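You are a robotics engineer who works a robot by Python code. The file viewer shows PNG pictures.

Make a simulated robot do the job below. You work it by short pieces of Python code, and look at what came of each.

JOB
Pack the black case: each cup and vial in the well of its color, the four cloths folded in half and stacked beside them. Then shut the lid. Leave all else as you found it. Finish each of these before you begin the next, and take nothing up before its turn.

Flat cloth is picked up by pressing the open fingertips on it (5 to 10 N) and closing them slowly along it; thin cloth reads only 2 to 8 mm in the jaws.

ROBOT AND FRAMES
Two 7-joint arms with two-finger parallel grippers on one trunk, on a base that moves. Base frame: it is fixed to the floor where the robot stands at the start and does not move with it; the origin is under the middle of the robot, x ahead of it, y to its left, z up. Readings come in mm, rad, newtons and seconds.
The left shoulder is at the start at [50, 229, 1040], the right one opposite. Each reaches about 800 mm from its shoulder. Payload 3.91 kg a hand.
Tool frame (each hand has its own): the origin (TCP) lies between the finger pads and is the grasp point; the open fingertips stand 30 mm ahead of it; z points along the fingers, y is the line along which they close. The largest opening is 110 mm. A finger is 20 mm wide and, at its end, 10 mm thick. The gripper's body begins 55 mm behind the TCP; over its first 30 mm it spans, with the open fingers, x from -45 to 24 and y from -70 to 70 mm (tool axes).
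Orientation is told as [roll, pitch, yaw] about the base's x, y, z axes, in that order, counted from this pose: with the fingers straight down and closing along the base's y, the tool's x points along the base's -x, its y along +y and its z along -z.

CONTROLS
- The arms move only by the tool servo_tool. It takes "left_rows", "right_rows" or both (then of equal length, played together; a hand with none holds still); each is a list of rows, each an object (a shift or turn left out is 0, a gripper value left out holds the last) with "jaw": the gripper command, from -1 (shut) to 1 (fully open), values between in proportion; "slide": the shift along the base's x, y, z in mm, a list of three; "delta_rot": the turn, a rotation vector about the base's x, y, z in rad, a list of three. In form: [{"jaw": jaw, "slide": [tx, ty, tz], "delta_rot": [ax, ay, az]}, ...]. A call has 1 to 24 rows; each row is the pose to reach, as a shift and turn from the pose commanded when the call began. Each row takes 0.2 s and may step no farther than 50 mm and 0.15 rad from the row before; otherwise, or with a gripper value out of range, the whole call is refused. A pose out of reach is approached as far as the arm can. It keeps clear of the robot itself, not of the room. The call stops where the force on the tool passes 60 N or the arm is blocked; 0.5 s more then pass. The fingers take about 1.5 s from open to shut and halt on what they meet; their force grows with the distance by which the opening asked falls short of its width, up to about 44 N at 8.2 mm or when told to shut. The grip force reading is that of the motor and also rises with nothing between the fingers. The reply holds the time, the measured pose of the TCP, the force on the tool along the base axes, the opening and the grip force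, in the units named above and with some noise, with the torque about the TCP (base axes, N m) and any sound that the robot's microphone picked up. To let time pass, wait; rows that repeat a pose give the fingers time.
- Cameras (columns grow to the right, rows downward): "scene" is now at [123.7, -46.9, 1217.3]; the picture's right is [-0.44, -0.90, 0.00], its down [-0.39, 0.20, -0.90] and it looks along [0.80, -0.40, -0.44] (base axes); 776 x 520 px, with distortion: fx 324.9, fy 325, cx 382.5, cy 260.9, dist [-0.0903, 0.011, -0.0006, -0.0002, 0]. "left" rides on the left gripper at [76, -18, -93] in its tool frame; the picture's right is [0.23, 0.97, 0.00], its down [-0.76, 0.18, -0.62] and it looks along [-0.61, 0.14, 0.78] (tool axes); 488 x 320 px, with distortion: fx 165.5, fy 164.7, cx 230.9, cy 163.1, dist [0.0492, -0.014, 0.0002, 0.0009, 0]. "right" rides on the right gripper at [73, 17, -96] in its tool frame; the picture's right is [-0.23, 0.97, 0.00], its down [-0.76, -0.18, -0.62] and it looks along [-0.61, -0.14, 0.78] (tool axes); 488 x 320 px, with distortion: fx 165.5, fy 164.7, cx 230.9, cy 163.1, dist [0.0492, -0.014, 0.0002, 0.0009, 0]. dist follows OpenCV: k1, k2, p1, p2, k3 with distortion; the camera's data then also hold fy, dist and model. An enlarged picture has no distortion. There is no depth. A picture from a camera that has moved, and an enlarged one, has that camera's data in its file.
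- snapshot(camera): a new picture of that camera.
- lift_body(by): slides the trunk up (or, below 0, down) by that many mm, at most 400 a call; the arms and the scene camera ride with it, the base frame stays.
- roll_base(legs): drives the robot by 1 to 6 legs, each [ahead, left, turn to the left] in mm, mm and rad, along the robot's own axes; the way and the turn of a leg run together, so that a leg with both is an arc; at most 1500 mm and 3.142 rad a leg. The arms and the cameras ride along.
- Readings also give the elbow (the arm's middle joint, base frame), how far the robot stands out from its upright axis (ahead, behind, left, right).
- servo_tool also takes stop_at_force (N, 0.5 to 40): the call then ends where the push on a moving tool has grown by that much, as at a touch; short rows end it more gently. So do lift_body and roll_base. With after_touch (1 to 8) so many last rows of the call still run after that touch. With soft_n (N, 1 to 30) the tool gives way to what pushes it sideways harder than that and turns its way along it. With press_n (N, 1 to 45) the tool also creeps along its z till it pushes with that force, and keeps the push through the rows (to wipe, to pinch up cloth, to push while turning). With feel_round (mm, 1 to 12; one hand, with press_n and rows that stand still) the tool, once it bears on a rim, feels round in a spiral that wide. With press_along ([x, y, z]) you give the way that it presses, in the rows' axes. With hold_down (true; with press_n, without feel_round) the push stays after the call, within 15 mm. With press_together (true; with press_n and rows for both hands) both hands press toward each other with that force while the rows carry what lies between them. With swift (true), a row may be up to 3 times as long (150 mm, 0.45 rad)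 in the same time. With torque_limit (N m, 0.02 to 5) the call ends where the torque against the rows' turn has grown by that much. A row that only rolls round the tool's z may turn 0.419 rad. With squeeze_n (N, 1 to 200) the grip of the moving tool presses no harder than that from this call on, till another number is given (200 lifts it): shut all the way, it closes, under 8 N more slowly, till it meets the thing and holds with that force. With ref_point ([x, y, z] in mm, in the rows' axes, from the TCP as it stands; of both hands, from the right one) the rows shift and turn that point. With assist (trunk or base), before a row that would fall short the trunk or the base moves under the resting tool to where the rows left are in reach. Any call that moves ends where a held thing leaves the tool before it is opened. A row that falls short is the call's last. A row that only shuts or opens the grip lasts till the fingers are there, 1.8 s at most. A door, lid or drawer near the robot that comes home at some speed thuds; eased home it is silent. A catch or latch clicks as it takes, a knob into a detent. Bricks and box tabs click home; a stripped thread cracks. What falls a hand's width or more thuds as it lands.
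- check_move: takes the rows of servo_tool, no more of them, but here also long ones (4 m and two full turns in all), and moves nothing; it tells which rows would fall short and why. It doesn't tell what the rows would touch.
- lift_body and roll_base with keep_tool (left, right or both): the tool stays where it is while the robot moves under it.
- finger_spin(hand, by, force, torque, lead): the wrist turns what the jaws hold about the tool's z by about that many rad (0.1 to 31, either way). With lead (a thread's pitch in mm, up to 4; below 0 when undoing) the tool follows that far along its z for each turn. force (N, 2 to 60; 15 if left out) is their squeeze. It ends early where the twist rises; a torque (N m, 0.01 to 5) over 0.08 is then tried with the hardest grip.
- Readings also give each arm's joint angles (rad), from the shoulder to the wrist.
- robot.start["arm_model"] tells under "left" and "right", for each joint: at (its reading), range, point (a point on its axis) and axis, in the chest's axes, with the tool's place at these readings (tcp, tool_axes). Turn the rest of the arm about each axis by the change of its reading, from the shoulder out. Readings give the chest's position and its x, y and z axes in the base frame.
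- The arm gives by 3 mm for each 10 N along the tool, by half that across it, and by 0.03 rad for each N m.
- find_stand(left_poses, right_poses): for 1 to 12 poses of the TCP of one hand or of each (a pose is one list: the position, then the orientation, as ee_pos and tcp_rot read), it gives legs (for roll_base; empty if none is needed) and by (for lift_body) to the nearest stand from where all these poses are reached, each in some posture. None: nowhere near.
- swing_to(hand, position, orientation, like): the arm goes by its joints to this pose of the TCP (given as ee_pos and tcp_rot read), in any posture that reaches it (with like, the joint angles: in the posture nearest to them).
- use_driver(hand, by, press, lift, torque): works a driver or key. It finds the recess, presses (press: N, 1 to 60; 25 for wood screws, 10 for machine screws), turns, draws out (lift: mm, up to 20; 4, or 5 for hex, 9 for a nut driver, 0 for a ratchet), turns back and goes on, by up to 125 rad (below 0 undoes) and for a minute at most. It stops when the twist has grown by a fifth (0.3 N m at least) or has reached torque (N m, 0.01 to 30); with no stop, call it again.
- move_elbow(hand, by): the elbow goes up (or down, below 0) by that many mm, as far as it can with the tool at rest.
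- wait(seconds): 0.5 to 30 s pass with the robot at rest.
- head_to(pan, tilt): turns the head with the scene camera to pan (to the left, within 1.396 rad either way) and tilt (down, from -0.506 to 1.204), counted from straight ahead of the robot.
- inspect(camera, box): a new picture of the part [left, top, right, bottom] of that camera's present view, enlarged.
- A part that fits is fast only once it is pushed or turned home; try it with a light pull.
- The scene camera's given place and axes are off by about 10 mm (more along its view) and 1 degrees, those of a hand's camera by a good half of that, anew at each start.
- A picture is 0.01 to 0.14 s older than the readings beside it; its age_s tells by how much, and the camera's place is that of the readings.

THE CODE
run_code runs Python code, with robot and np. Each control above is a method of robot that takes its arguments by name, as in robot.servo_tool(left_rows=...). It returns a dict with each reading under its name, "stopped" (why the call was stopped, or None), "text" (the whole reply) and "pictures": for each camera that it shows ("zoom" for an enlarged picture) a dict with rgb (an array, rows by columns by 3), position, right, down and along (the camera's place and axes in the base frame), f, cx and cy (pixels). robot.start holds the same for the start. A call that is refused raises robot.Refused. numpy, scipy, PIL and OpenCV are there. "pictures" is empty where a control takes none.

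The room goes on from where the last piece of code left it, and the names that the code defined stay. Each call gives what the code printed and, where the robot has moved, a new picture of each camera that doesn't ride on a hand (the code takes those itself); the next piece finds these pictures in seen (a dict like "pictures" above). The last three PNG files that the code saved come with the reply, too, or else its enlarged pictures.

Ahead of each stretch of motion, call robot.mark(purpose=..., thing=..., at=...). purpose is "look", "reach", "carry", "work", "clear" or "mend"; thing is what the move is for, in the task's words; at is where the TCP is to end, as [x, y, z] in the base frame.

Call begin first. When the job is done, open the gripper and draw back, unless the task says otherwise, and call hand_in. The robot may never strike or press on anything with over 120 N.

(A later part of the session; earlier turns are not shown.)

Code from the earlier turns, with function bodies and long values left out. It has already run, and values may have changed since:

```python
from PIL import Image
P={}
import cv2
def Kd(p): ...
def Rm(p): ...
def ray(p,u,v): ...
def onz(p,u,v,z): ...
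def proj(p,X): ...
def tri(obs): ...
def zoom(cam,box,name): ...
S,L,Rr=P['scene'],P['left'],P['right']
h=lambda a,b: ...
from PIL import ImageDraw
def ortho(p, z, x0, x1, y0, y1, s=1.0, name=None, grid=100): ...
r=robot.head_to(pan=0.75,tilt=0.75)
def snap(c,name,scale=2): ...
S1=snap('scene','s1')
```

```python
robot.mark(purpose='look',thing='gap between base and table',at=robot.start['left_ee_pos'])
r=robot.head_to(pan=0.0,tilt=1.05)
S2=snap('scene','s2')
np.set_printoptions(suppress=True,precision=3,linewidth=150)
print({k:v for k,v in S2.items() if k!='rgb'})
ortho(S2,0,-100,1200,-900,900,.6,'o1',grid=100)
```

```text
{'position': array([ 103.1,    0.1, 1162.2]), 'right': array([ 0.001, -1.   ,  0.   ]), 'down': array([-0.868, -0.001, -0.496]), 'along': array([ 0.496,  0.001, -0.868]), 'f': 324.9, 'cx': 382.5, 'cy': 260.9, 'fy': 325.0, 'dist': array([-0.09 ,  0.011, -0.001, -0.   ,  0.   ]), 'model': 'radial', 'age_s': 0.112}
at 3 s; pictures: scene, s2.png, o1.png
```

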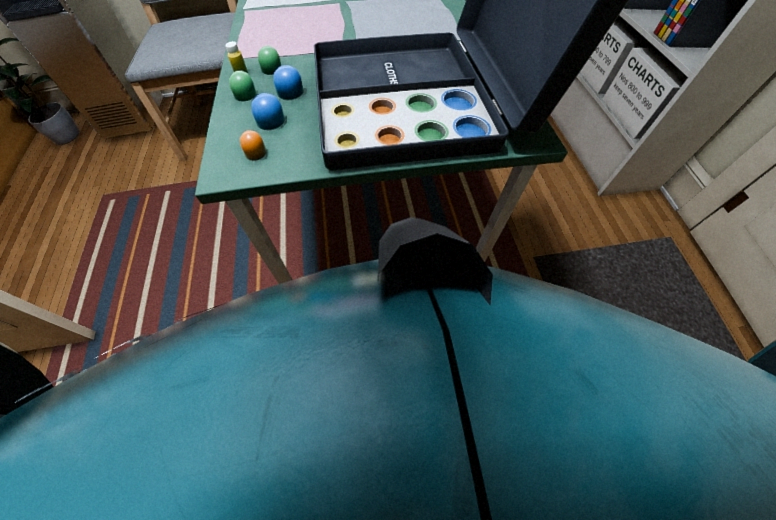

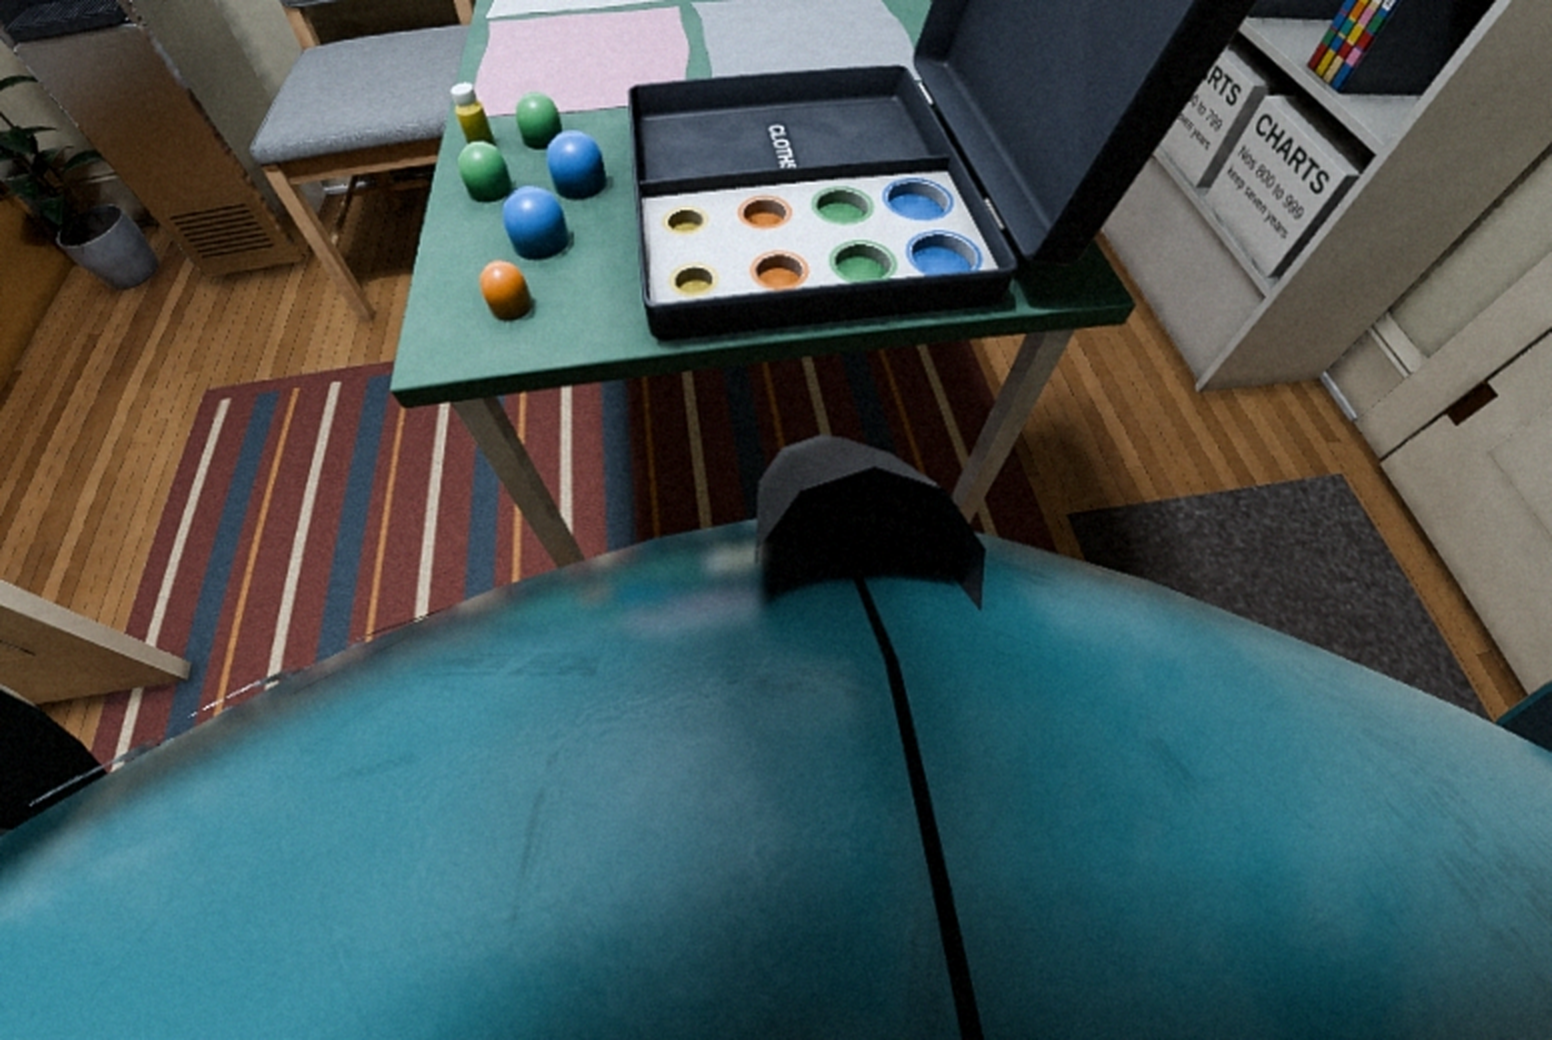

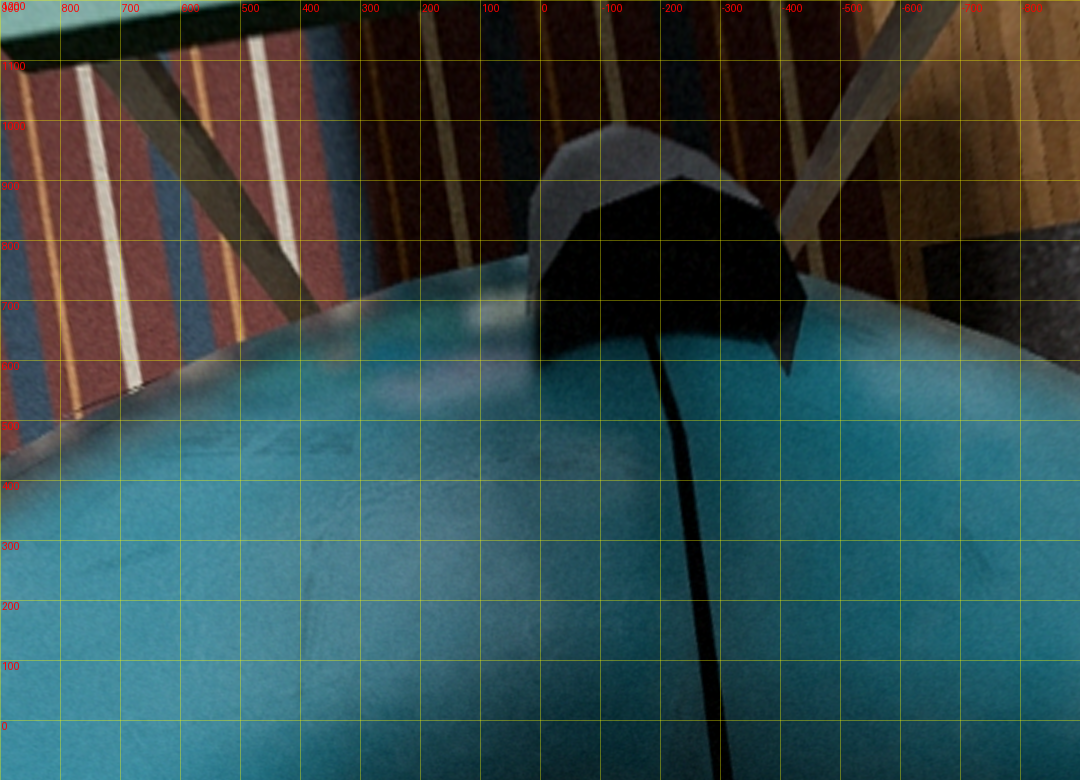

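```python
zoom('scene',[215,30,330,170],'b1'); zoom('scene',[310,70,510,170],'b2')
from scipy.optimize import least_squares
from scipy.spatial.transform import Rotation as Rot
from scipy import ndimage as ndi
def samp(p,uv):
    return np.stack([ndi.map_coordinates(p['rgb'][...,c].astype(float),[uv[:,1],uv[:,0]],order=1,mode='nearest') for c in range(3)],-1)
def ringfit(p,c,R,z,it=3,span=5):
    # outer edge of coloured ring against white foam; returns centre on plane z, radius, rms, n
    c=np.array(c[:2],float)
    for k in range(it):
        pts=[]
        for a in np.linspace(0,2*np.pi,72,endpoint=False):
            d=np.array([np.cos(a),np.sin(a)]); rr=np.arange(R-span,R+span,.2)
            X=np.c_[c+rr[:,None]*d,np.full(len(rr),z)]; uv=proj(p,X)
            H,Wd=p['rgb'].shape[:2]
            if uv.min()<0 or uv[:,0].max()>Wd-1 or uv[:,1].max()>H-1: continue
            col=samp(p,uv); out=col[-5:].mean(0)
            if out.min()<130 or (out.max()-out.min())>35: continue
            dv=np.linalg.norm(col-out,axis=1)
            g=-np.gradient(ndi.gaussian_filter1d(dv,1.5))
            # outermost strong edge
            idx=[i for i in range(1,len(g)-1) if g[i]>=g[i-1] and g[i]>g[i+1] and g[i]>1.0]
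            if not idx: continue
            i=idx[-1]; pts.append(c+rr[i]*d)
        pts=np.array(pts)
        if len(pts)<20: return None
        f=lambda q:np.linalg.norm(pts-q[:2],axis=1)-q[2]
        s=least_squares(f,[*c,R],loss='cauchy',f_scale=.4); c=s.x[:2];R=s.x[2]; span=3.5
    return c,R,np.median(abs(f(s.x))),len(pts)
guess={'z2':{'yn':(241,373),'yf':(224,293),'on':(355,319),'of':(328,249),'gn':(454,272),'gf':(419,211),'bn':(541,232),'bf':(500,178)},
'a2':{'yn':(107,180),'yf':(130,103),'on':(243,235),'of':(254,148),'gn':(397,297),'gf':(394,199),'bn':(574,370),'bf':(552,257)},
'z4':{'yn':(289,104),'yf':(281,169),'on':(218,98),'of':(216,165),'gn':(146,92),'gf':(152,160),'bf':(86,154)},
'z5':{'yn':(287,82),'yf':(273,141),'on':(218,104),'of':(211,159),'gn':(155,123)}}
guess['b2']={k:tuple(proj(P['b2'],onz(S2,*h(*q),804))[0]) for k,q in {'yn':(692,279),'yf':(686,220),'on':(779,270),'of':(764,212),'gn':(863,262),'gf':(843,204),'bn':(943,254),'bf':(917,199)}.items()}
R0={'y':19,'o':23.5,'g':27.5,'b':31.5}
OBS=[]
for n,g in guess.items():
    for k,q in g.items():
        f=ringfit(P[n],onz(P[n],*q,804),R0[k[0]],804)
        print(n,k,f)
        if f is not None: OBS.append((n,k,proj(P[n],[*f[0],804])[0],f[1]))
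```

```text
b1 (519, 776, 3) 1078.9 774.9 823.9
b2 (519, 776, 3) 1207.6 279.0 801.2
z2 yn (array([523.415,  56.224]), np.float64(20.41263841547101), np.float64(0.12275772869912416), 72)
z2 yf (array([600.806,  68.19 ]), np.float64(20.395396027315748), np.float64(0.17641006915423496), 72)
z2 on (array([534.859, -12.957]), np.float64(24.35317676826745), np.float64(0.10253454707239129), 72)
z2 of (array([612.484,  -0.993]), np.float64(24.35347642906358), np.float64(0.1331345267863302), 72)
z2 gn (array([546.427, -82.407]), np.float64(28.50893347216682), np.float64(0.12120250290913148), 61)
z2 gf (array([625.419, -70.685]), np.float64(29.542430907143856), np.float64(0.78080519342973), 72)
z2 bn (array([ 558.736, -152.619]), np.float64(33.598407879409905), np.float64(0.572160782761344), 57)
z2 bf (array([ 636.167, -140.379]), np.float64(34.35300569623274), np.float64(1.1134296426306243), 72)
a2 yn (array([541.567,  58.263]), np.float64(20.752667322448154), np.float64(0.11506629782269329), 72)
a2 yf (array([620.89 ,  70.479]), np.float64(20.82603439860633), np.float64(0.1038244452100141), 72)
a2 on (array([552.521, -11.87 ]), np.float64(24.819444807376662), np.float64(0.10732448498950653), 64)
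a2 of (array([631.845,   0.074]), np.float64(24.858715088905683), np.float64(0.11284250976500765), 72)
a2 gn (array([563.492, -82.124]), np.float64(28.85773346786967), np.float64(0.12151027766085143), 58)
a2 gf (array([642.826, -70.171]), np.float64(28.985094576246528), np.float64(0.23518591679056655), 72)
a2 bn (array([ 574.501, -152.328]), np.float64(32.843625526417426), np.float64(0.1166885874414163), 55)
a2 bf (array([ 653.749, -140.555]), np.float64(33.04129301038075), np.float64(0.29096733510600714), 72)
z4 yn (array([518.62 ,  57.575]), np.float64(20.153616966523725), np.float64(0.10133100415914775), 72)
z4 yf (array([595.417,  69.868]), np.float64(20.17902223566904), np.float64(0.10453867336895506), 72)
z4 on (array([529.355, -11.043]), np.float64(24.00930619014565), np.float64(0.10078375366676973), 72)
z4 of (array([606.085,   1.169]), np.float64(24.011765276221038), np.float64(0.10396528685998341), 72)
z4 gn (array([540.169, -79.486]), np.float64(27.9873337908912), np.float64(0.1032981713747354), 72)
z4 gf (array([616.849, -67.391]), np.float64(28.00631368590347), np.float64(0.10651653915735437), 72)
z4 bf (array([ 628.293, -136.678]), np.float64(32.878968824146625), np.float64(0.3347426332444243), 72)
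z5 yn (array([519.667,  55.182]), np.float64(20.084408198485935), np.float64(0.11311583337815456), 72)
z5 yf (array([595.589,  66.508]), np.float64(20.088090153179742), np.float64(0.24785222121954753), 72)
z5 on (array([529.401, -13.902]), np.float64(23.888182017133406), np.float64(0.10296993796146303), 72)
z5 of (array([605.198,  -2.59 ]), np.float64(23.800729976316997), np.float64(0.16527060860420129), 72)
z5 gn (array([539.278, -82.729]), np.float64(27.79422122915799), np.float64(0.11104024000564827), 72)
b2 yn (array([537.094,  59.223]), np.float64(20.892978501197607), np.float64(0.17727211323675718), 72)
b2 yf (array([616.389,  71.515]), np.float64(20.870656477532176), np.float64(0.12121241483896128), 72)
b2 on (array([548.492, -11.149]), np.float64(24.858366657265208), np.float64(0.0959415610352572), 61)
b2 of (array([627.817,   1.113]), np.float64(24.957958122882378), np.float64(0.12182631256160548), 72)
b2 gn (array([559.897, -81.558]), np.float64(28.959037791414026), np.float64(0.11277105934058085), 56)
b2 gf (array([639.303, -69.392]), np.float64(29.054321335606087), np.float64(0.12270567228394569), 72)
b2 bn (array([ 571.286, -152.051]), np.float64(33.05687500197159), np.float64(0.11294963165778427), 53)
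b2 bf (array([ 650.738, -139.998]), np.float64(33.18245589431608), np.float64(0.3751242336846019), 72)
at 3 s; pictures: b1.png, b2.png
```

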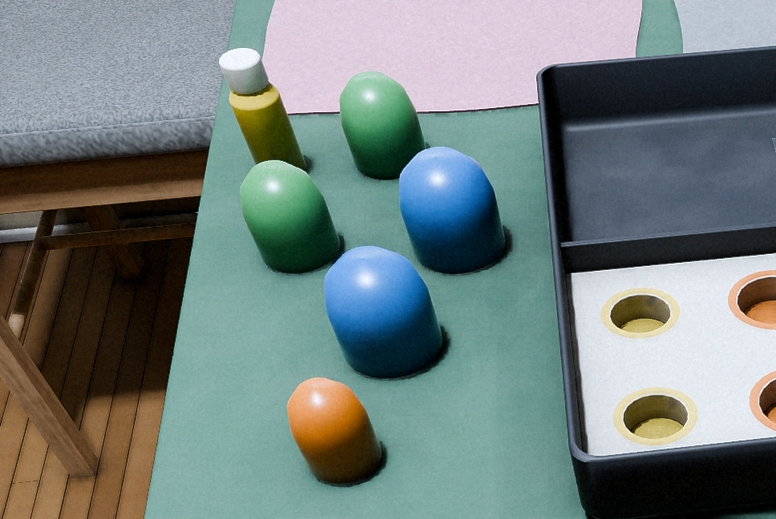

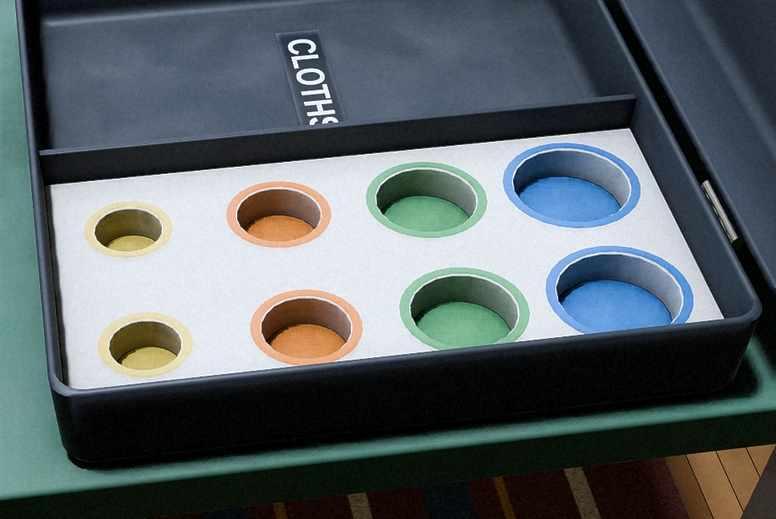

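```python
CAM={'z2':'s','a2':'s','b2':'s','z4':'l','z5':'r','scene':'s','s1':'s','s2':'s','left':'l','right':'r','a1':'s','b1':'s','z1':'s','z3':'r','z6':'s','a3':'s'}
def corr(p,e):
    R=Rm(p); q=dict(p); q['position']=np.array(p['position'])+R@e[:3]
    R2=R@Rot.from_rotvec(e[3:]).as_matrix(); q['right'],q['down'],q['along']=R2.T; return q
good=[o for o in OBS if not((o[0]=='z2' and o[1] in('gf','bn','bf')) or (o[1]=='bf' and o[0] in('z4','b2')))]
def wellpos(c,k):
    i='yogb'.index(k[0]);j='nf'.index(k[1]); u=np.array([np.cos(c[3]),np.sin(c[3]),0]);v=np.array([-u[1],u[0],0])
    return np.array(c[:3])+u*j*c[4]-v*i*c[5]
FE={ # name:(z or None,[(pic,u,v)] in 2x px)
'tNR':[('scene',833,706),('left',168,167),('right',522,238),('s2',1133,305)],
'tNL':[('s1',841,543),('s2',391,391),('left',692,212)],
'rugFL':[('s1',681,429),('s2',208,389),('left',716,351)],
'mat1':[('scene',888,875),('s2',1069,515),('right',422,230)],
'mat2':[('scene',1080,727),('s2',1342,474),('right',286,279)],
'shelf':[('scene',938,700),('s2',1198,389)],
'chair':[('s1',818,445),('s2',369,320)],
}
FZ={'rugFL':5,'mat1':5,'mat2':5,'shelf':0,'chair':0}
fn=list(FE); X0=[tri([(P[n],*h(u,v)) for n,u,v in FE[k]])[0] if k not in FZ else onz(P[FE[k][0][0]],*h(*FE[k][0][1:]),0) for k in fn]
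def res(x,verbose=False):
    E={'s':x[0:6],'l':x[6:12],'r':x[12:18]}; c=x[18:24]; F=x[24:].reshape(-1,3); out=[]
    C={n:corr(P[n],E[CAM[n]]) for n in CAM}
    for n,k,uv,R in good:
        d=onz(C[n],*uv,c[2])[:2]-wellpos(c,k)[:2]; out+=list(d/.4)
        if verbose: print(n,k,d)
    for k,X in zip(fn,F):
        for n,u,v in FE[k]:
            d=proj(C[n],X)[0]-h(u,v); out+=list(d/1.0)
            if verbose: print(k,n,d)
        if k in FZ: out.append((X[2]-FZ[k])/4)
    out.append((F[0,2]-F[1,2])/.5)
    for k,s in (('s',1),('l',.55),('r',.55)): out+=list(E[k][:3]/(7*s))+list(E[k][3:]/(.012*s))
    return np.array(out)
x0=np.r_[np.zeros(18),520,56,804,.155,77.5,69.5,np.ravel(X0)]
s=least_squares(res,x0,loss='soft_l1',x_scale=np.r_[np.tile([1,1,1,.002,.002,.002],3),1,1,1,.002,1,1,np.ones(len(fn)*3)])
print(s.cost);print(s.x[:18].reshape(3,6));print(s.x[18:24]);print(dict(zip(fn,s.x[24:].reshape(-1,3))));res(s.x,True)
E={'s':s.x[0:6],'l':s.x[6:12],'r':s.x[12:18]};CASE=s.x[18:24]
```

```text
16.33464433000391
[[-5.983  2.392  6.245 -0.008  0.002  0.01 ]
 [ 3.479  5.32   5.572  0.001 -0.007  0.007]
 [ 8.641  1.551 -1.097 -0.007 -0.006 -0.003]]
[525.946  60.638 802.126   0.146  77.499  69.517]
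{'tNR': array([ 519.08 , -307.068,  783.713]), 'tNL': array([429.985, 291.77 , 783.728]), 'rugFL': array([1142.952, 1398.371,    5.152]), 'mat1': array([ 757.135, -627.096,    4.705]), 'mat2': array([  856.344, -1308.866,     5.806]), 'shelf': array([ 1113.554, -1049.324,    -0.155]), 'chair': array([1368.14 , 1033.907,   -0.004])}
z2 yn [-0.018 -0.027]
z2 yf [-0.061  0.01 ]
z2 on [-0.02   0.006]
z2 of [0.015 0.045]
z2 gn [0.057 0.036]
a2 yn [ 0.061 -0.066]
a2 yf [-0.002 -0.07 ]
a2 on [0.056 0.035]
a2 of [-0.031 -0.092]
a2 gn [0.066 0.019]
a2 gf [-0.034  0.046]
a2 bn [0.112 0.056]
a2 bf [-0.095  0.049]
z4 yn [-0.128 -0.083]
z4 yf [0.171 0.139]
z4 on [-0.159 -0.134]
z4 of [0.087 0.028]
z4 gn [-0.105 -0.04 ]
z4 gf [0.104 0.024]
z5 yn [ 0.184 -0.018]
z5 yf [-0.071  0.213]
z5 on [ 0.048 -0.117]
z5 of [-0.223  0.069]
z5 gn [ 0.083 -0.145]
b2 yn [0.008 0.126]
b2 yf [ 0.095 -0.024]
b2 on [-0.019  0.022]
b2 of [ 0.016 -0.047]
b2 gn [-0.057 -0.001]
b2 gf [-0.027 -0.057]
b2 bn [-0.127  0.009]
tNR scene [-0.054  0.618]
tNR left [-1.012  0.128]
tNR right [1.46  2.051]
tNR s2 [-0.058  0.261]
tNL s1 [ 0.057 -0.239]
tNL s2 [0.522 0.545]
tNL left [0.586 0.592]
rugFL s1 [0.181 0.186]
rugFL s2 [-0.487  0.184]
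rugFL left [-0.631  0.21 ]
mat1 scene [ 0.064 -0.944]
mat1 s2 [-0.056  0.487]
mat1 right [ 0.555 -0.506]
mat2 scene [-0.061 -0.16 ]
mat2 s2 [-0.794  0.706]
mat2 right [-2.492  1.615]
shelf scene [-0.224  1.033]
shelf s2 [ 0.442 -0.606]
chair s1 [-0.169  0.258]
chair s2 [ 0.015 -0.264]
at 3 s; pictures: none, as the robot has not moved
```

```python
def C(n): return corr(P[n],E[CAM[n]])
from scipy.spatial import ConvexHull
ang=np.linspace(0,2*np.pi,48,endpoint=False)
def cupmodel(x,y,z,r,hc,ht):
    prof=[(r,0),(r,hc)]+[(r*np.cos(t),hc+(ht-hc)*np.sin(t)) for t in np.linspace(.15,1.5,10)]
    return np.concatenate([np.c_[x+a*np.cos(ang),y+a*np.sin(ang),np.full(48,z+b)] for a,b in prof])
def vialmodel(x,y,z,r,hc,ht,rc=None):
    rc=rc or r*.85
    prof=[(r,0),(r,hc),(rc,ht)]
    return np.concatenate([np.c_[x+a*np.cos(ang),y+a*np.sin(ang),np.full(48,z+b)] for a,b in prof])
def contour(p,M,n=80):
    uv=proj(p,M); hv=uv[ConvexHull(uv).vertices]; hv=np.r_[hv,hv[:1]]
    s=np.r_[0,np.cumsum(np.linalg.norm(np.diff(hv,axis=0),axis=1))]; t=np.linspace(0,s[-1],n,endpoint=False)
    c=np.c_[np.interp(t,s,hv[:,0]),np.interp(t,s,hv[:,1])]
    tg=np.roll(c,-1,0)-np.roll(c,1,0); tg/=np.linalg.norm(tg,axis=1)[:,None]
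    return c,np.c_[tg[:,1],-tg[:,0]]
def edges(p,M,span,thr=2.5):
    c,nr=contour(p,M); out=[];N=[]
    t=np.arange(-span,span+.01,.5);H,Wd=p['rgb'].shape[:2]
    for a,b in zip(c,nr):
        uv=a+t[:,None]*b
        if uv.min()<0 or uv[:,0].max()>Wd-1 or uv[:,1].max()>H-1: continue
        col=samp(p,uv); col=np.sqrt(col+4)*16
        g=np.linalg.norm(np.gradient(ndi.gaussian_filter1d(col,1.5,axis=0),axis=0),axis=1)
        i=np.argmax(g*np.exp(-.5*(t/span)**2))
        if 0<i<len(t)-1 and g[i]>thr: out.append(uv[i]);N.append(b)
    return np.array(out),np.array(N)
def silfit(pics,fm,q0,spans=(10,6,4,3),prior=None):
    q=np.array(q0,float)
    for sp in spans:
        ED=[edges(p,fm(q),sp) for p in pics]
        def f(q_):
            o=[]
            for p,(e,n) in zip(pics,ED):
                if len(e)==0: continue
                uv=proj(p,fm(q_)); o+=list((e*n).sum(1)-(uv@n.T).max(0))
            if prior: o+=list(prior(q_))
            return np.array(o)
        s=least_squares(f,q,loss='cauchy',f_scale=max(.7,sp/5),diff_step=1e-4); q=s.x
    return q,np.median(abs(f(q)))
def draw(p,Ms,name,sc=1):
    I=Image.fromarray(p['rgb']); I=I.resize((I.width*sc,I.height*sc),Image.LANCZOS); D=ImageDraw.Draw(I)
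    for M in Ms:
        c,_=contour(p,M); c=(c+.5)*sc-.5; D.line([tuple(a) for a in np.r_[c,c[:1]]],fill=(255,0,0))
    I.save(name+'.png')
ZT=783.7
base={'o1':(343,462,17,35),'b1':(396,342,25,50),'b2':(460,243,25,50),'g1':(305,247,21,44),'g2':(389,158,21,44),'v1':(281,165,13,50)}
OBJ={}
pics=[C('a1'),C('b1'),C('z1')]
for k,(u,v,r,ht) in base.items():
    X=onz(C('b1'),u,v,ZT)
    if k[0]=='v': fm=lambda q:vialmodel(q[0],q[1],ZT,*q[2:]); q0=[X[0],X[1],12.5,50,68]
    else: fm=lambda q:cupmodel(q[0],q[1],ZT,*q[2:]); q0=[X[0],X[1],r,ht*.65,ht*1.05]
    q,e=silfit(pics,fm,q0,spans=(14,10,8,6,4,3)); OBJ[k]=q; print(k,q,e)
def mod(k,q=None):
    q=OBJ[k] if q is None else q
    return (vialmodel if k[0]=='v' else cupmodel)(q[0],q[1],ZT,*q[2:])
draw(C('a1'),[mod(k) for k in OBJ],'d1');draw(C('z5'),[mod(k) for k in OBJ],'d2',2);draw(C('z4'),[mod(k) for k in OBJ],'d3',2)
```

```text
o1 [517.059 212.288  17.327  23.457  44.458] 0.5017804621168267
b1 [600.961 202.795  25.314  26.61   51.675] 0.5230440042190878
b2 [688.987 180.478  25.411  24.495  50.683] 0.4124855216595762
g1 [686.33  269.415  21.525  21.977  46.759] 0.4611764250221242
g2 [775.245 233.171  21.483  21.901  46.505] 0.4584723675408213
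v1 [763.699 296.021  13.348  31.322  60.615] 0.5254154444183143
at 3 s; pictures: d1.png, d2.png, d3.png
```

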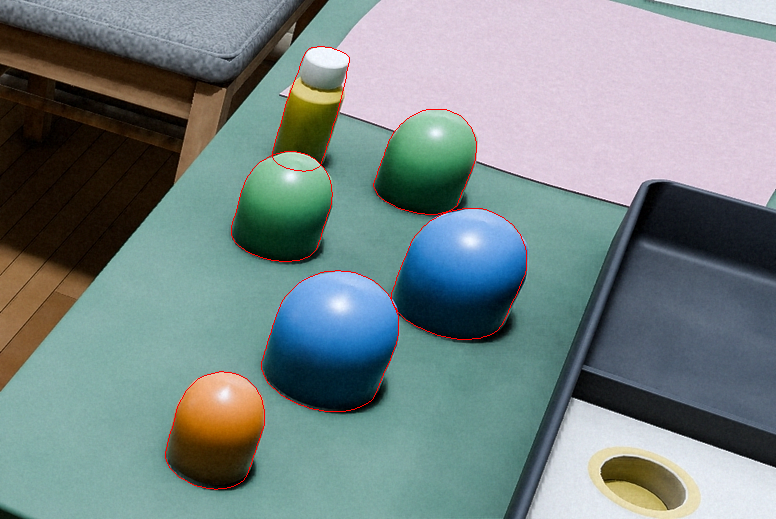

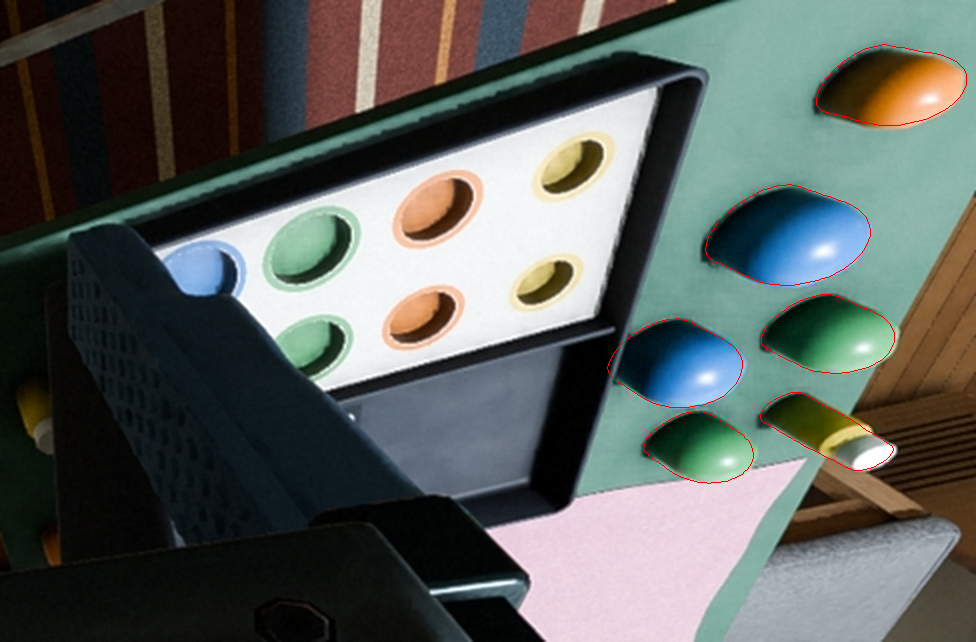

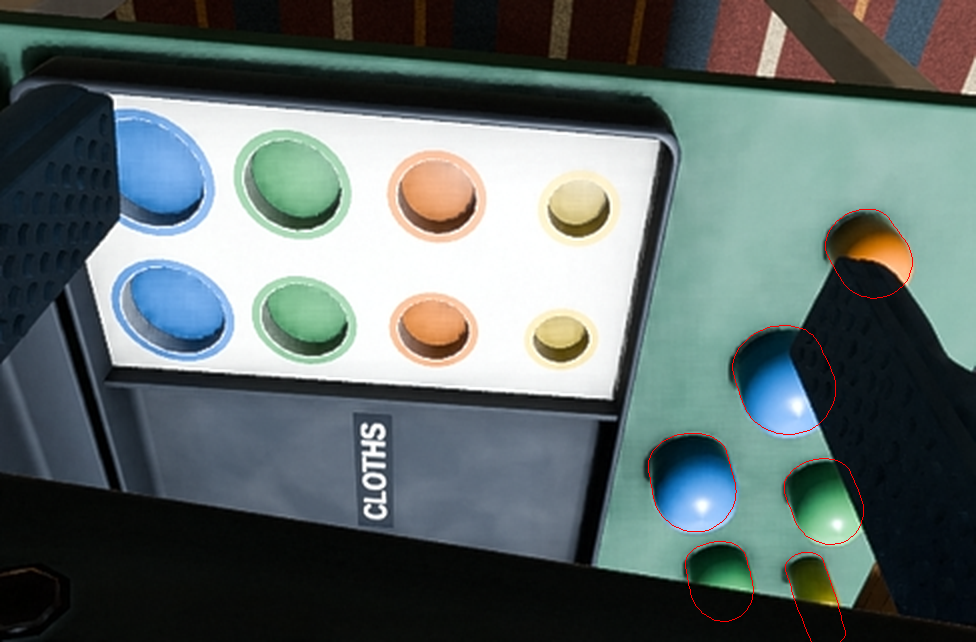

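```python
U=np.array([np.cos(CASE[3]),np.sin(CASE[3]),0]);V=np.array([-U[1],U[0],0]);O=np.array([*CASE[:2],0])
def tc(X): X=np.array(X)-O; return np.array([X@U,X@V,X[2]])
def fc(u,v,z): return O+U*u+V*v+np.array([0,0,z])
def onplane(p,uv,pt,n):
    r=ray(p,*uv);o=np.array(p['position']);return o+r*((np.array(pt)-o)@n)/(r@n)
np.set_printoptions(precision=1)
for nm,ob in {'hingeN':[('s2',995,212),('scene',684,672),('s1',1537,715)],'hingeF':[('s2',925,92),('scene',601,578),('s1',1497,545)]}.items():
    X,e=tri([(C(n),*h(u,v)) for n,u,v in ob]);print(nm,X,tc(X),e)
# case rim corners
for nm,ob in {'rimNL':[('b2',52,391),('z2',163,440),('z4',338,68),('z5',354,36)],'rimFL':[('b1',538,68),('z2',137,146),('z5',286,258)],'rimNR':[('b2',762,314),('z2',619,226),('a2',759,474)],'divL':[('b2',42,151),('z2',156,261),('z5',306,166),('z4',308,208)]}.items():
    X,e=tri([(C(n),u,v) for n,u,v in ob]);print(nm,X,tc(X),e)
for nm,q in {'lid near rim top':(786,372),'lid near back top':(829,368),'lid near rim bot':(735,706),'lid near back bot':(766,690),'lid rim mid':(760,540),'lid back mid':(797,540)}.items():
    print(nm,tc(onplane(C('scene'),h(*q),fc(-48,0,0),U)))
for nm,q in {'lid far rim top':(604,316),'lid far rim bot':(587,553)}.items():
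    print(nm,tc(onplane(C('scene'),h(*q),fc(268,0,0),U)))
for q in [(674,292),(730,305),(670,320),(728,340)]: print('handle',tc(onplane(C('scene'),h(*q),fc(0,-285,0),V)))
for nm,q,z in [('vial base',(226,150),ZT),('vial cap',(237,178),ZT+60),('orange',(240,250),ZT+10)]: print(nm,onz(C('z3'),*q,z),tc(onz(C('z3'),*q,z)))
print('table',tc(s.x[24:27]),tc(s.x[27:30]))
for k in OBJ: print(k,tc([*OBJ[k][:2],0]))
for nm,q in {'FL':(113,130),'FR':(655,230),'pinkNL':(8,272),'pinkFL':(80,195),'pinkFR':(304,250),'whNL':(80,191),'whNR':(302,240),'whFR':(319,168),'whFL':(126,132),'puNL':(321,243),'puNR':(609,311),'puFR':(587,220),'puFL':(343,172),'grFL':(323,252),'grFR':(619,320)}.items(): print(nm,tc(onz(C('a3'),*q,ZT)))
```

```text
hingeN [ 580.4 -185.2  826.9] [  18.1 -251.2  826.9] [1.5 1.3 0.5]
hingeF [ 774.5 -157.2  827.4] [ 214.2 -251.7  827.4] [0.6 2.4 2.4]
rimNL [475.5  91.1 823.2] [-45.5  37.5 823.2] [1.6 1.9 2.9 1.7]
rimFL [801.1 141.4 821.3] [284.   39.8 821.3] [1.4 3.5 4.3]
rimNR [ 513.9 -191.8  825.1] [ -48.7 -248.   825.1] [0.6 2.6 3.1]
divL [637.8 112.4 817.4] [118.2  34.9 817.4] [0.7 0.1 1.3 1.5]
lid near rim top [ -48.  -314.2 1104.7]
lid near back top [ -48.  -353.3 1102.1]
lid near rim bot [ -48.  -262.6  829.8]
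lid near back bot [ -48.  -294.7  831.1]
lid rim mid [ -48.  -290.5  980.2]
lid back mid [ -48. -326.  969.]
lid far rim top [ 268.  -310.3 1105.6]
lid far rim bot [ 268.  -256.   836.5]
handle [  55.7 -285.  1151.1]
handle [ -24.1 -285.  1149.9]
handle [  65.4 -285.  1128.9]
handle [ -20.2 -285.  1126. ]
vial base [ 631.9 -245.2  783.7] [  60.3 -318.   783.7]
vial cap [ 624.3 -248.3  843.7] [  52.3 -320.   843.7]
orange [ 777.7 -234.9  793.7] [ 206.  -329.1  793.7]
table [ -60.3 -362.8  783.7] [-61.3 242.6 783.7]
o1 [ 13.3 151.3   0. ]
b1 [ 94.9 129.7   0. ]
b2 [178.8  94.8   0. ]
g1 [189.1 183.2   0. ]
g2 [271.8 134.4   0. ]
v1 [269.5 198.2   0. ]
FL [843.4 242.  783.7]
FR [ 850.8 -366.9  783.7]
pinkNL [335.9 229.9 783.7]
pinkFL [580.  219.4 783.7]
pinkFR [569.3 -31.3 783.7]
whNL [592.5 222.8 783.7]
whNR [595.5 -27.2 783.7]
whFR [846.7 -26.6 783.7]
whFL [845.4 223.7 783.7]
puNL [599.1 -45.9 783.7]
puNR [ 590.9 -295.1  783.7]
puFR [ 841.2 -304.9  783.7]
puFL [848.7 -54.4 783.7]
grFL [575.6 -49.5 783.7]
grFR [ 574.8 -300.6  783.7]
at 3 s; pictures: none, as the robot has not moved
```

```python
def incase(p):
    q=dict(p); q['position']=tc(p['position']); B=np.array([U,V,[0,0,1]])
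    for k in('right','down','along'): q[k]=B@np.array(p[k])
    return q
ortho(incase(C('z4')),802,-70,150,-270,60,3.5,'o1',grid=20)
ortho(incase(C('b2')),802,-70,150,-270,60,3.5,'o2',grid=20)
zoom('left',[30,70,400,240],'c1')
```

```text
c1 (321, 488, 3) 226.5 264.8 171.3
at 3 s; pictures: o1.png, o2.png, c1.png
```

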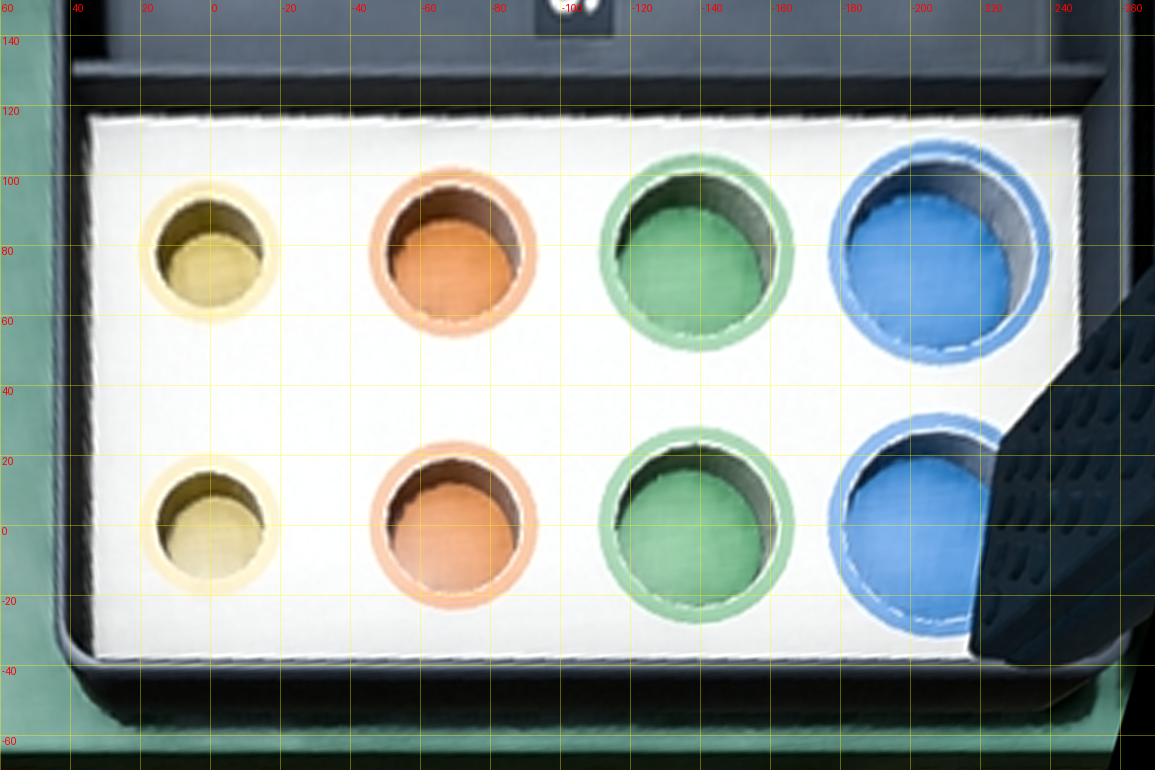

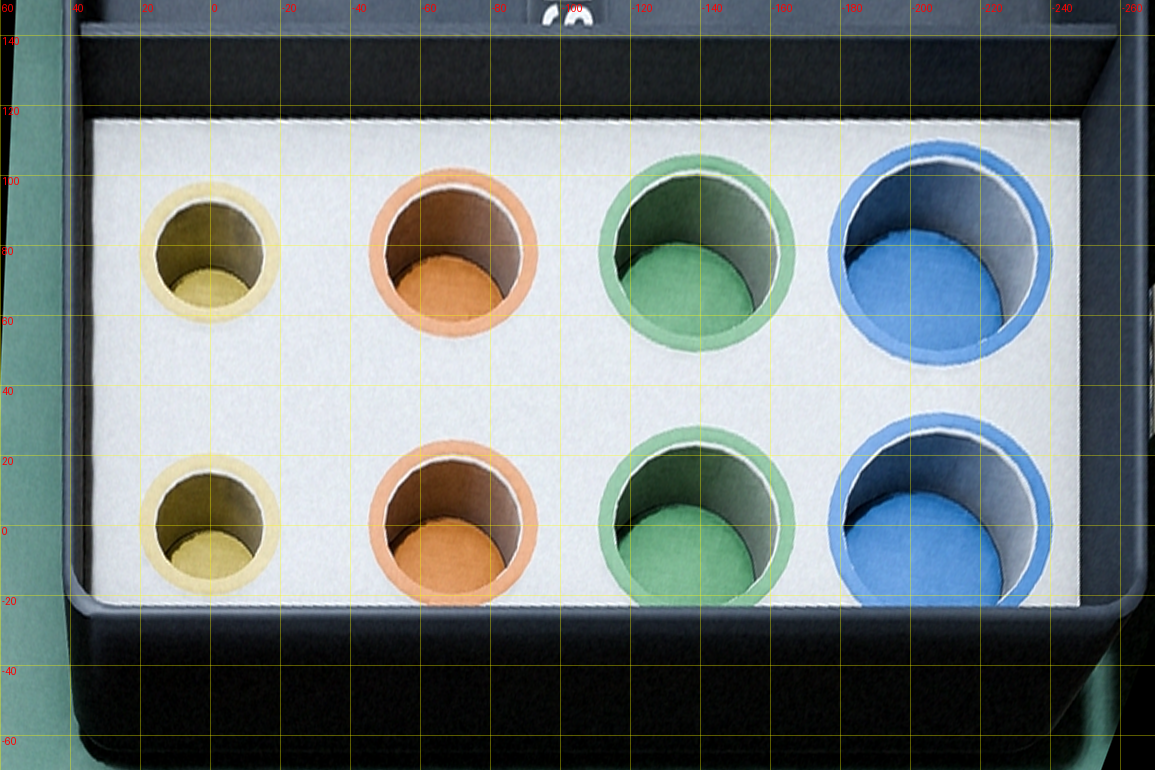

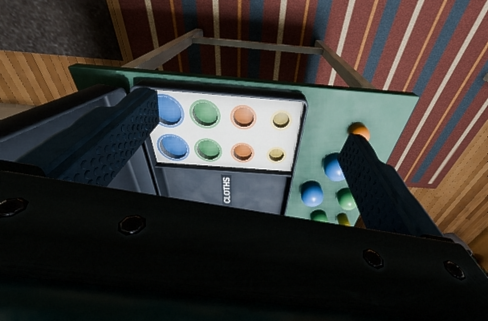

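```python
AM=robot.start['arm_model']
R00=np.diag([-1.,1,-1])
def rpy2R(r): return Rot.from_euler('xyz',r).as_matrix()@R00
def R2rpy(R): return Rot.from_matrix(R@R00).as_euler('xyz')
def ori(yaw,tilt=0,flip=False,roll=0):
    R=Rot.from_euler('z',np.radians(yaw)).as_matrix()@Rot.from_euler('y',-np.radians(tilt)).as_matrix()@Rot.from_euler('x',np.radians(roll)).as_matrix()@R00
    return R@np.diag([-1.,-1,1]) if flip else R
def rv(a,t):
    K=np.array([[0,-a[2],a[1]],[a[2],0,-a[0]],[-a[1],a[0],0]]);return np.eye(3)+np.sin(t)*K+(1-np.cos(t))*K@K
AMn={k:dict(at=np.array(m['at']),pt=np.array(m['point']),ax=np.array(m['axis'])/np.linalg.norm(m['axis'],axis=1)[:,None],tcp=np.array(m['tcp']),T=np.array(m['tool_axes']).T,rg=np.array(m['range'])) for k,m in AM.items()}
def fk(hand,q):
    m=AMn[hand];R=np.eye(3);t=np.zeros(3);pts=[];axs=[]
    for i in range(7):
        pts.append(R@m['pt'][i]+t);axs.append(R@m['ax'][i])
        Ri=rv(m['ax'][i],q[i]-m['at'][i]); t=t+R@(m['pt'][i]-Ri@m['pt'][i]);R=R@Ri
    return R@m['tcp']+t,R@m['T'],np.array(pts),np.array(axs)
def ik(hand,p,R,q0,it=150,mid=0.0):
    q=np.array(q0,float);rg=AMn[hand]['rg'];cen=rg.mean(1);half=(rg[:,1]-rg[:,0])/2
    for k in range(it):
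        x,Rx,pts,axs=fk(hand,q)
        e=np.r_[(p-x)/300,Rot.from_matrix(R@Rx.T).as_rotvec()]
        if np.linalg.norm(e)<3e-4 and (k>25 or mid==0): break
        J=np.r_[np.cross(axs,x-pts).T/300,axs.T]
        Ji=J.T@np.linalg.inv(J@J.T+1e-3*np.eye(6))
        z=(q-cen)/half
        dq=Ji@e+(np.eye(7)-Ji@J)@(-(mid*z**3+ .3*np.sign(z)*np.clip(abs(z)-.88,0,1)*3))
        n=abs(dq).max()
        q=np.clip(q+dq*min(1,.25/n),rg[:,0]+.03,rg[:,1]-.03)
    return q,np.linalg.norm(e[:3])*300,np.linalg.norm(e[3:]),pts[3]
np.set_printoptions(precision=2)
def sols(hand,p,R,n=25):
    rng=np.random.default_rng(0);rg=AMn[hand]['rg'];out=[]
    for i in range(n):
        q,ep,er,el=ik(hand,np.array(p,float),R,rng.uniform(rg[:,0],rg[:,1])*.8,mid=.3)
        if ep<2 and er<.01 and not any(abs(q-o[0]).max()<.8 for o in out): out.append((q,el))
    return out
# robot frame after the drive: centre at u=-355, v=-60
rb=lambda u,v,z:np.array([u+355,v+60,z-1040.])
for nm,hand,p,R in [('R vial','right',rb(57,-335,835),ori(90,45)),('R orange','right',rb(206,-340,830),ori(90,45)),('R yn','right',rb(-15,0,840),ori(30,45)),('R yn90','right',rb(0,-15,840),ori(70,45)),
   ('L bn','left',rb(0,-200,835),ori(-90,15)),('L bf','left',rb(72,-202,835),ori(-45,15)),('L bf flip','left',rb(72,-202,835),ori(135,-15)),('L v1','left',rb(264,198,835),ori(0,15)),('L v1 f','left',rb(264,198,835),ori(0,15,True))]:
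    print(nm)
    for q,el in sols(hand,p,R): print('   ',q,el)
```

```text
R vial
    [ 2.05 -0.14  2.38  1.8  -1.81 -1.58 -2.93] [ 331.04 -199.94  129.17]
    [ 0.82  1.28 -0.9   1.8  -1.04  1.24  1.89] [ 133.31 -521.99  -61.07]
    [ 2.01 -0.17  2.33  1.8   1.37  1.63  0.2 ] [ 334.09 -189.7   119.43]
    [ 0.53  1.17 -0.5   1.8   1.97 -1.38 -1.18] [ 130.91 -510.35 -103.95]
    [-0.77  2.14  0.23  1.8  -0.21  0.85  1.28] [ 183.66 -487.41  108.97]
R orange
    [ 1.62 -0.13  1.95  1.04 -1.31 -1.88 -2.43] [ 359.81 -207.25    7.55]
    [ 1.24  0.84 -1.22  1.04 -1.03  1.44  1.68] [ 262.13 -446.39  -65.21]
    [ 0.98  0.69 -0.6   1.04  1.68 -1.67 -1.38] [ 264.25 -416.97 -123.59]
    [ 1.71 -0.09  2.14  1.04  1.66  1.79  0.69] [ 358.91 -219.08   31.48]
R yn
    [ 1.13  0.24 -1.52  2.29  0.43 -1.67  1.34] [ 327.62 -281.98 -128.96]
    [ 1.73  0.14 -1.93  2.29 -2.49  1.35 -1.29] [ 356.86 -254.76   41.09]
R yn90
    [ 0.36  0.06 -0.62  2.23 -2.51  1.69  2.93] [ 173.46 -236.01 -284.99]
    [ 1.46  0.57 -1.71  2.23 -2.21  0.79 -2.49] [ 319.68 -379.79  -32.3 ]
    [ 0.9   0.5  -1.15  2.23  0.9  -1.2   0.29] [ 274.73 -361.4  -168.75]
L bn
    [ 1.39 -0.   -1.47  1.65  1.38 -1.43  0.07] [355.28 208.26 -53.48]
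    [ 2.29 -0.32 -2.31  1.65 -0.49  0.54  2.72] [277.79 118.63 180.04]
L bf
    [ 1.41 -0.06 -1.47  1.47  1.23 -1.47  0.73] [354.73 190.21 -46.02]
    [ 1.67 -0.07 -1.74  1.47 -1.64  1.21 -2.36] [356.7  187.53  26.48]
L bf flip
    [ 1.53 -0.06 -1.6   1.47  1.36 -1.35 -2.38] [358.11 191.45 -11.8 ]
    [ 1.59 -0.06 -1.66  1.47 -1.72  1.29  0.77] [358.19 190.46   4.15]
L v1
    [ 1.22  0.59 -1.01  1.23  1.04 -1.57  0.5 ] [304.79 387.   -81.24]
    [ 1.57  0.66 -1.65  1.23 -1.69  1.28 -2.54] [307.24 403.1   -0.97]
L v1 f
    [ 1.44  0.65 -1.4   1.23  1.3  -1.39 -2.57] [306.01 402.05 -31.58]
    [ 1.5   0.66 -1.52  1.23 -1.77  1.34  0.59] [306.57 403.19 -17.61]
    [ 1.09 -0.37  0.73  1.23 -0.75 -1.73  2.65] [ 317.5   129.82 -122.81]
at 3 s; pictures: none, as the robot has not moved
```

```python
st=robot.start
qR=np.array(st['right_joint angles']);qL=np.array(st['left_joint angles'])
CH=np.array([0,0,1040.])
def box(x0,x1,y0,y1,z0,z1,n=4): return np.array([[x,y,z] for x in np.linspace(x0,x1,n) for y in np.linspace(y0,y1,n) for z in np.linspace(z0,z1,n)])
def handpts(hand,w=110):
    cy=-18 if hand=='left' else 17
    return np.r_[box(-10,10,w/2,w/2+10,0,30,3),box(-10,10,-w/2-10,-w/2,0,30,3),box(-12,12,w/2,w/2+17,-55,0,3),box(-12,12,-w/2-17,-w/2,-55,0,3),box(-45,24,-78,78,-115,-55,6),box(50,112,cy-25,cy+25,-135,-75),box(-45,45,-45,45,-220,-115)]
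la=np.radians(11.7)
def dbox(q,lo,hi):
    d=np.maximum(np.array(lo)-q,q-np.array(hi)); return np.where((d>0).any(1),np.linalg.norm(np.maximum(d,0),axis=1),d.max(1))
def dlid(Xc): # case-frame points
    a=Xc[:,1]+253;b=Xc[:,2]-827
    q=np.c_[Xc[:,0],-a*np.cos(la)-b*np.sin(la),-a*np.sin(la)+b*np.cos(la)]
    return np.minimum(dbox(q,[-52,0,0],[287,40,292]),dbox(q,[60,0,290],[175,30,335]))
def tcs(X): return (X-O)@np.array([U,V,[0,0,1]]).T
for tp in [(400,-400,960),(380,-440,1000),(350,-480,1020)]:
  for yaw in (90,):
    q1,ep,er,el=ik('right',np.array(tp)-CH,ori(yaw,45),[0.53,1.17,-0.5,1.8,1.97,-1.38,-1.18],mid=.1)
    print(tp,q1,ep,el)
    o=[]
    for t in np.linspace(0,1,11):
        x,R,_,_=fk('right',qR+(q1-qR)*t); x=x+CH
        a=np.array(st['right_ee_pos']);b=np.array(tp);d=(b-a)/np.linalg.norm(b-a);s_=np.clip((x-a)@d,0,np.linalg.norm(b-a))
        o.append((*x.round(),round(np.linalg.norm(x-a-s_*d)),round(dlid(tcs(handpts('right')@R.T+x)).min())))
    print(np.array(o))
```

```text
(400, -400, 960) [ 0.77  1.35 -0.43  1.53  2.2  -1.77 -1.29] 0.01976982120406833 [ 115.03 -529.99  -41.07]
[[ 352. -373. 1169.    0.  167.]
 [ 386. -333. 1185.   55.  136.]
 [ 418. -319. 1242.  112.  122.]
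 [ 445. -357. 1310.  169.  159.]
 [ 468. -442. 1346.  223.  213.]
 [ 489. -540. 1323.  265.  239.]
 [ 507. -608. 1241.  290.  256.]
 [ 516. -615. 1128.  275.  254.]
 [ 504. -561. 1027.  202.  227.]
 [ 464. -475.  968.   99.  183.]
 [ 400. -400.  960.    0.  121.]]
(380, -440, 1000) [ 0.95  1.43 -0.55  1.43  2.26 -1.89 -1.33] 0.04776862390208306 [ 103.77 -534.48  -17.32]
[[ 352. -373. 1169.    0.  167.]
 [ 387. -334. 1192.   57.  139.]
 [ 418. -326. 1259.  121.  132.]
 [ 441. -374. 1335.  188.  186.]
 [ 455. -470. 1374.  249.  248.]
 [ 467. -577. 1349.  295.  282.]
 [ 479. -649. 1263.  316.  301.]
 [ 486. -655. 1150.  280.  301.]
 [ 477. -598. 1053.  193.  269.]
 [ 440. -511. 1002.   93.  220.]
 [ 380. -440. 1000.    0.  159.]]
(350, -480, 1020) [ 1.21  1.53 -0.81  1.35  2.32 -1.98 -1.42] 1.1904159629749966 [  81.45 -538.05    2.86]
[[ 352. -373. 1169.    0.  167.]
 [ 387. -338. 1198.   57.  143.]
 [ 417. -338. 1271.  125.  143.]
 [ 434. -395. 1350.  200.  209.]
 [ 440. -502. 1390.  271.  282.]
 [ 440. -618. 1361.  323.  321.]
 [ 444. -694. 1269.  332.  341.]
 [ 448. -699. 1153.  274.  345.]
 [ 439. -638. 1059.  186.  314.]
 [ 407. -550. 1015.   90.  264.]
 [ 351. -480. 1020.    1.  204.]]
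at 3 s; pictures: none, as the robot has not moved
```

```python
from scipy.spatial.transform import Slerp
ST=dict(robot.start)
def upd(r):
    global ST
    if 'left_ee_pos' in r: ST=r
    return r
def pose(hand): return np.array(ST[hand+'_ee_pos'],float),rpy2R(ST[hand+'_tcp_rot'])
def torows(hand,PS,jaws=None):
    p0,R0=pose(hand);rows=[]
    for i,(p,R) in enumerate(PS):
        row={'slide':[float(a) for a in np.array(p)-p0],'delta_rot':[float(a) for a in Rot.from_matrix(R@R0.T).as_rotvec()]}
        if jaws is not None and jaws[i] is not None: row['jaw']=float(jaws[i])
        rows.append(row)
    return rows
def chk(hand,PS):
    r=robot.check_move(**{hand+'_rows':torows(hand,PS)}); print(r['text']); return r
def tcp_for(g,R,delta): return np.array(g)-R[:,2]*(30-delta)
for cu,cv in [(-355,-60),(-375,-70)]:
    rb=lambda u,v,z:np.array([u-cu,v-cv,z],float)
    Ra=ori(90,50,True);Rb=ori(55,50,True)
    PS=[(rb(57,-430,930),Ra),(tcp_for(rb(57,-319,822),Ra,5),Ra),(rb(57,-380,860),Ra),(rb(-170,-380,900),Ra),(rb(-170,-250,900),Rb),(rb(-10,-20,880),Rb),(tcp_for(rb(0,0,826),Rb,5),Rb),(rb(-170,-250,900),Rb),(rb(-170,-400,900),Ra),(rb(206,-400,870),Ra),(tcp_for(rb(206,-322,809),Ra,5),Ra),(rb(206,-400,870),Ra),(rb(-170,-400,900),Ra),(rb(-170,-250,900),Rb),(tcp_for(rb(0,-69.5,815),Rb,5),Rb)]
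    r=chk('right',PS)
print({k:v for k,v in r.items() if k!='text'})
```

```text
right hand would fall short: row 5, 6, 7, 8, 9, 14, 15 (row 5: joint 4 at its end (1 is at the shoulder); short by 94.0 mm and 0.454 rad; another posture of the arm reaches the last pose; with assist the robot looks for a place from which the rows are in reach)
right hand would fall short: row 5, 6, 7, 8, 9, 14, 15 (row 5: joint 4 at its end (1 is at the shoulder); short by 93.0 mm and 0.454 rad; another posture of the arm reaches the last pose; with assist the robot looks for a place from which the rows are in reach)
{'stopped': None, 'right hand would fall short': 'row 5, 6, 7, 8, 9, 14, 15 (row 5: joint 4 at its end (1 is at the shoulder); short by 93.0 mm and 0.454 rad; another posture of the arm reaches the last pose; with assist the robot looks for a place from which the rows are in reach)', 'pictures': {}}
at 3 s; pictures: scene
```

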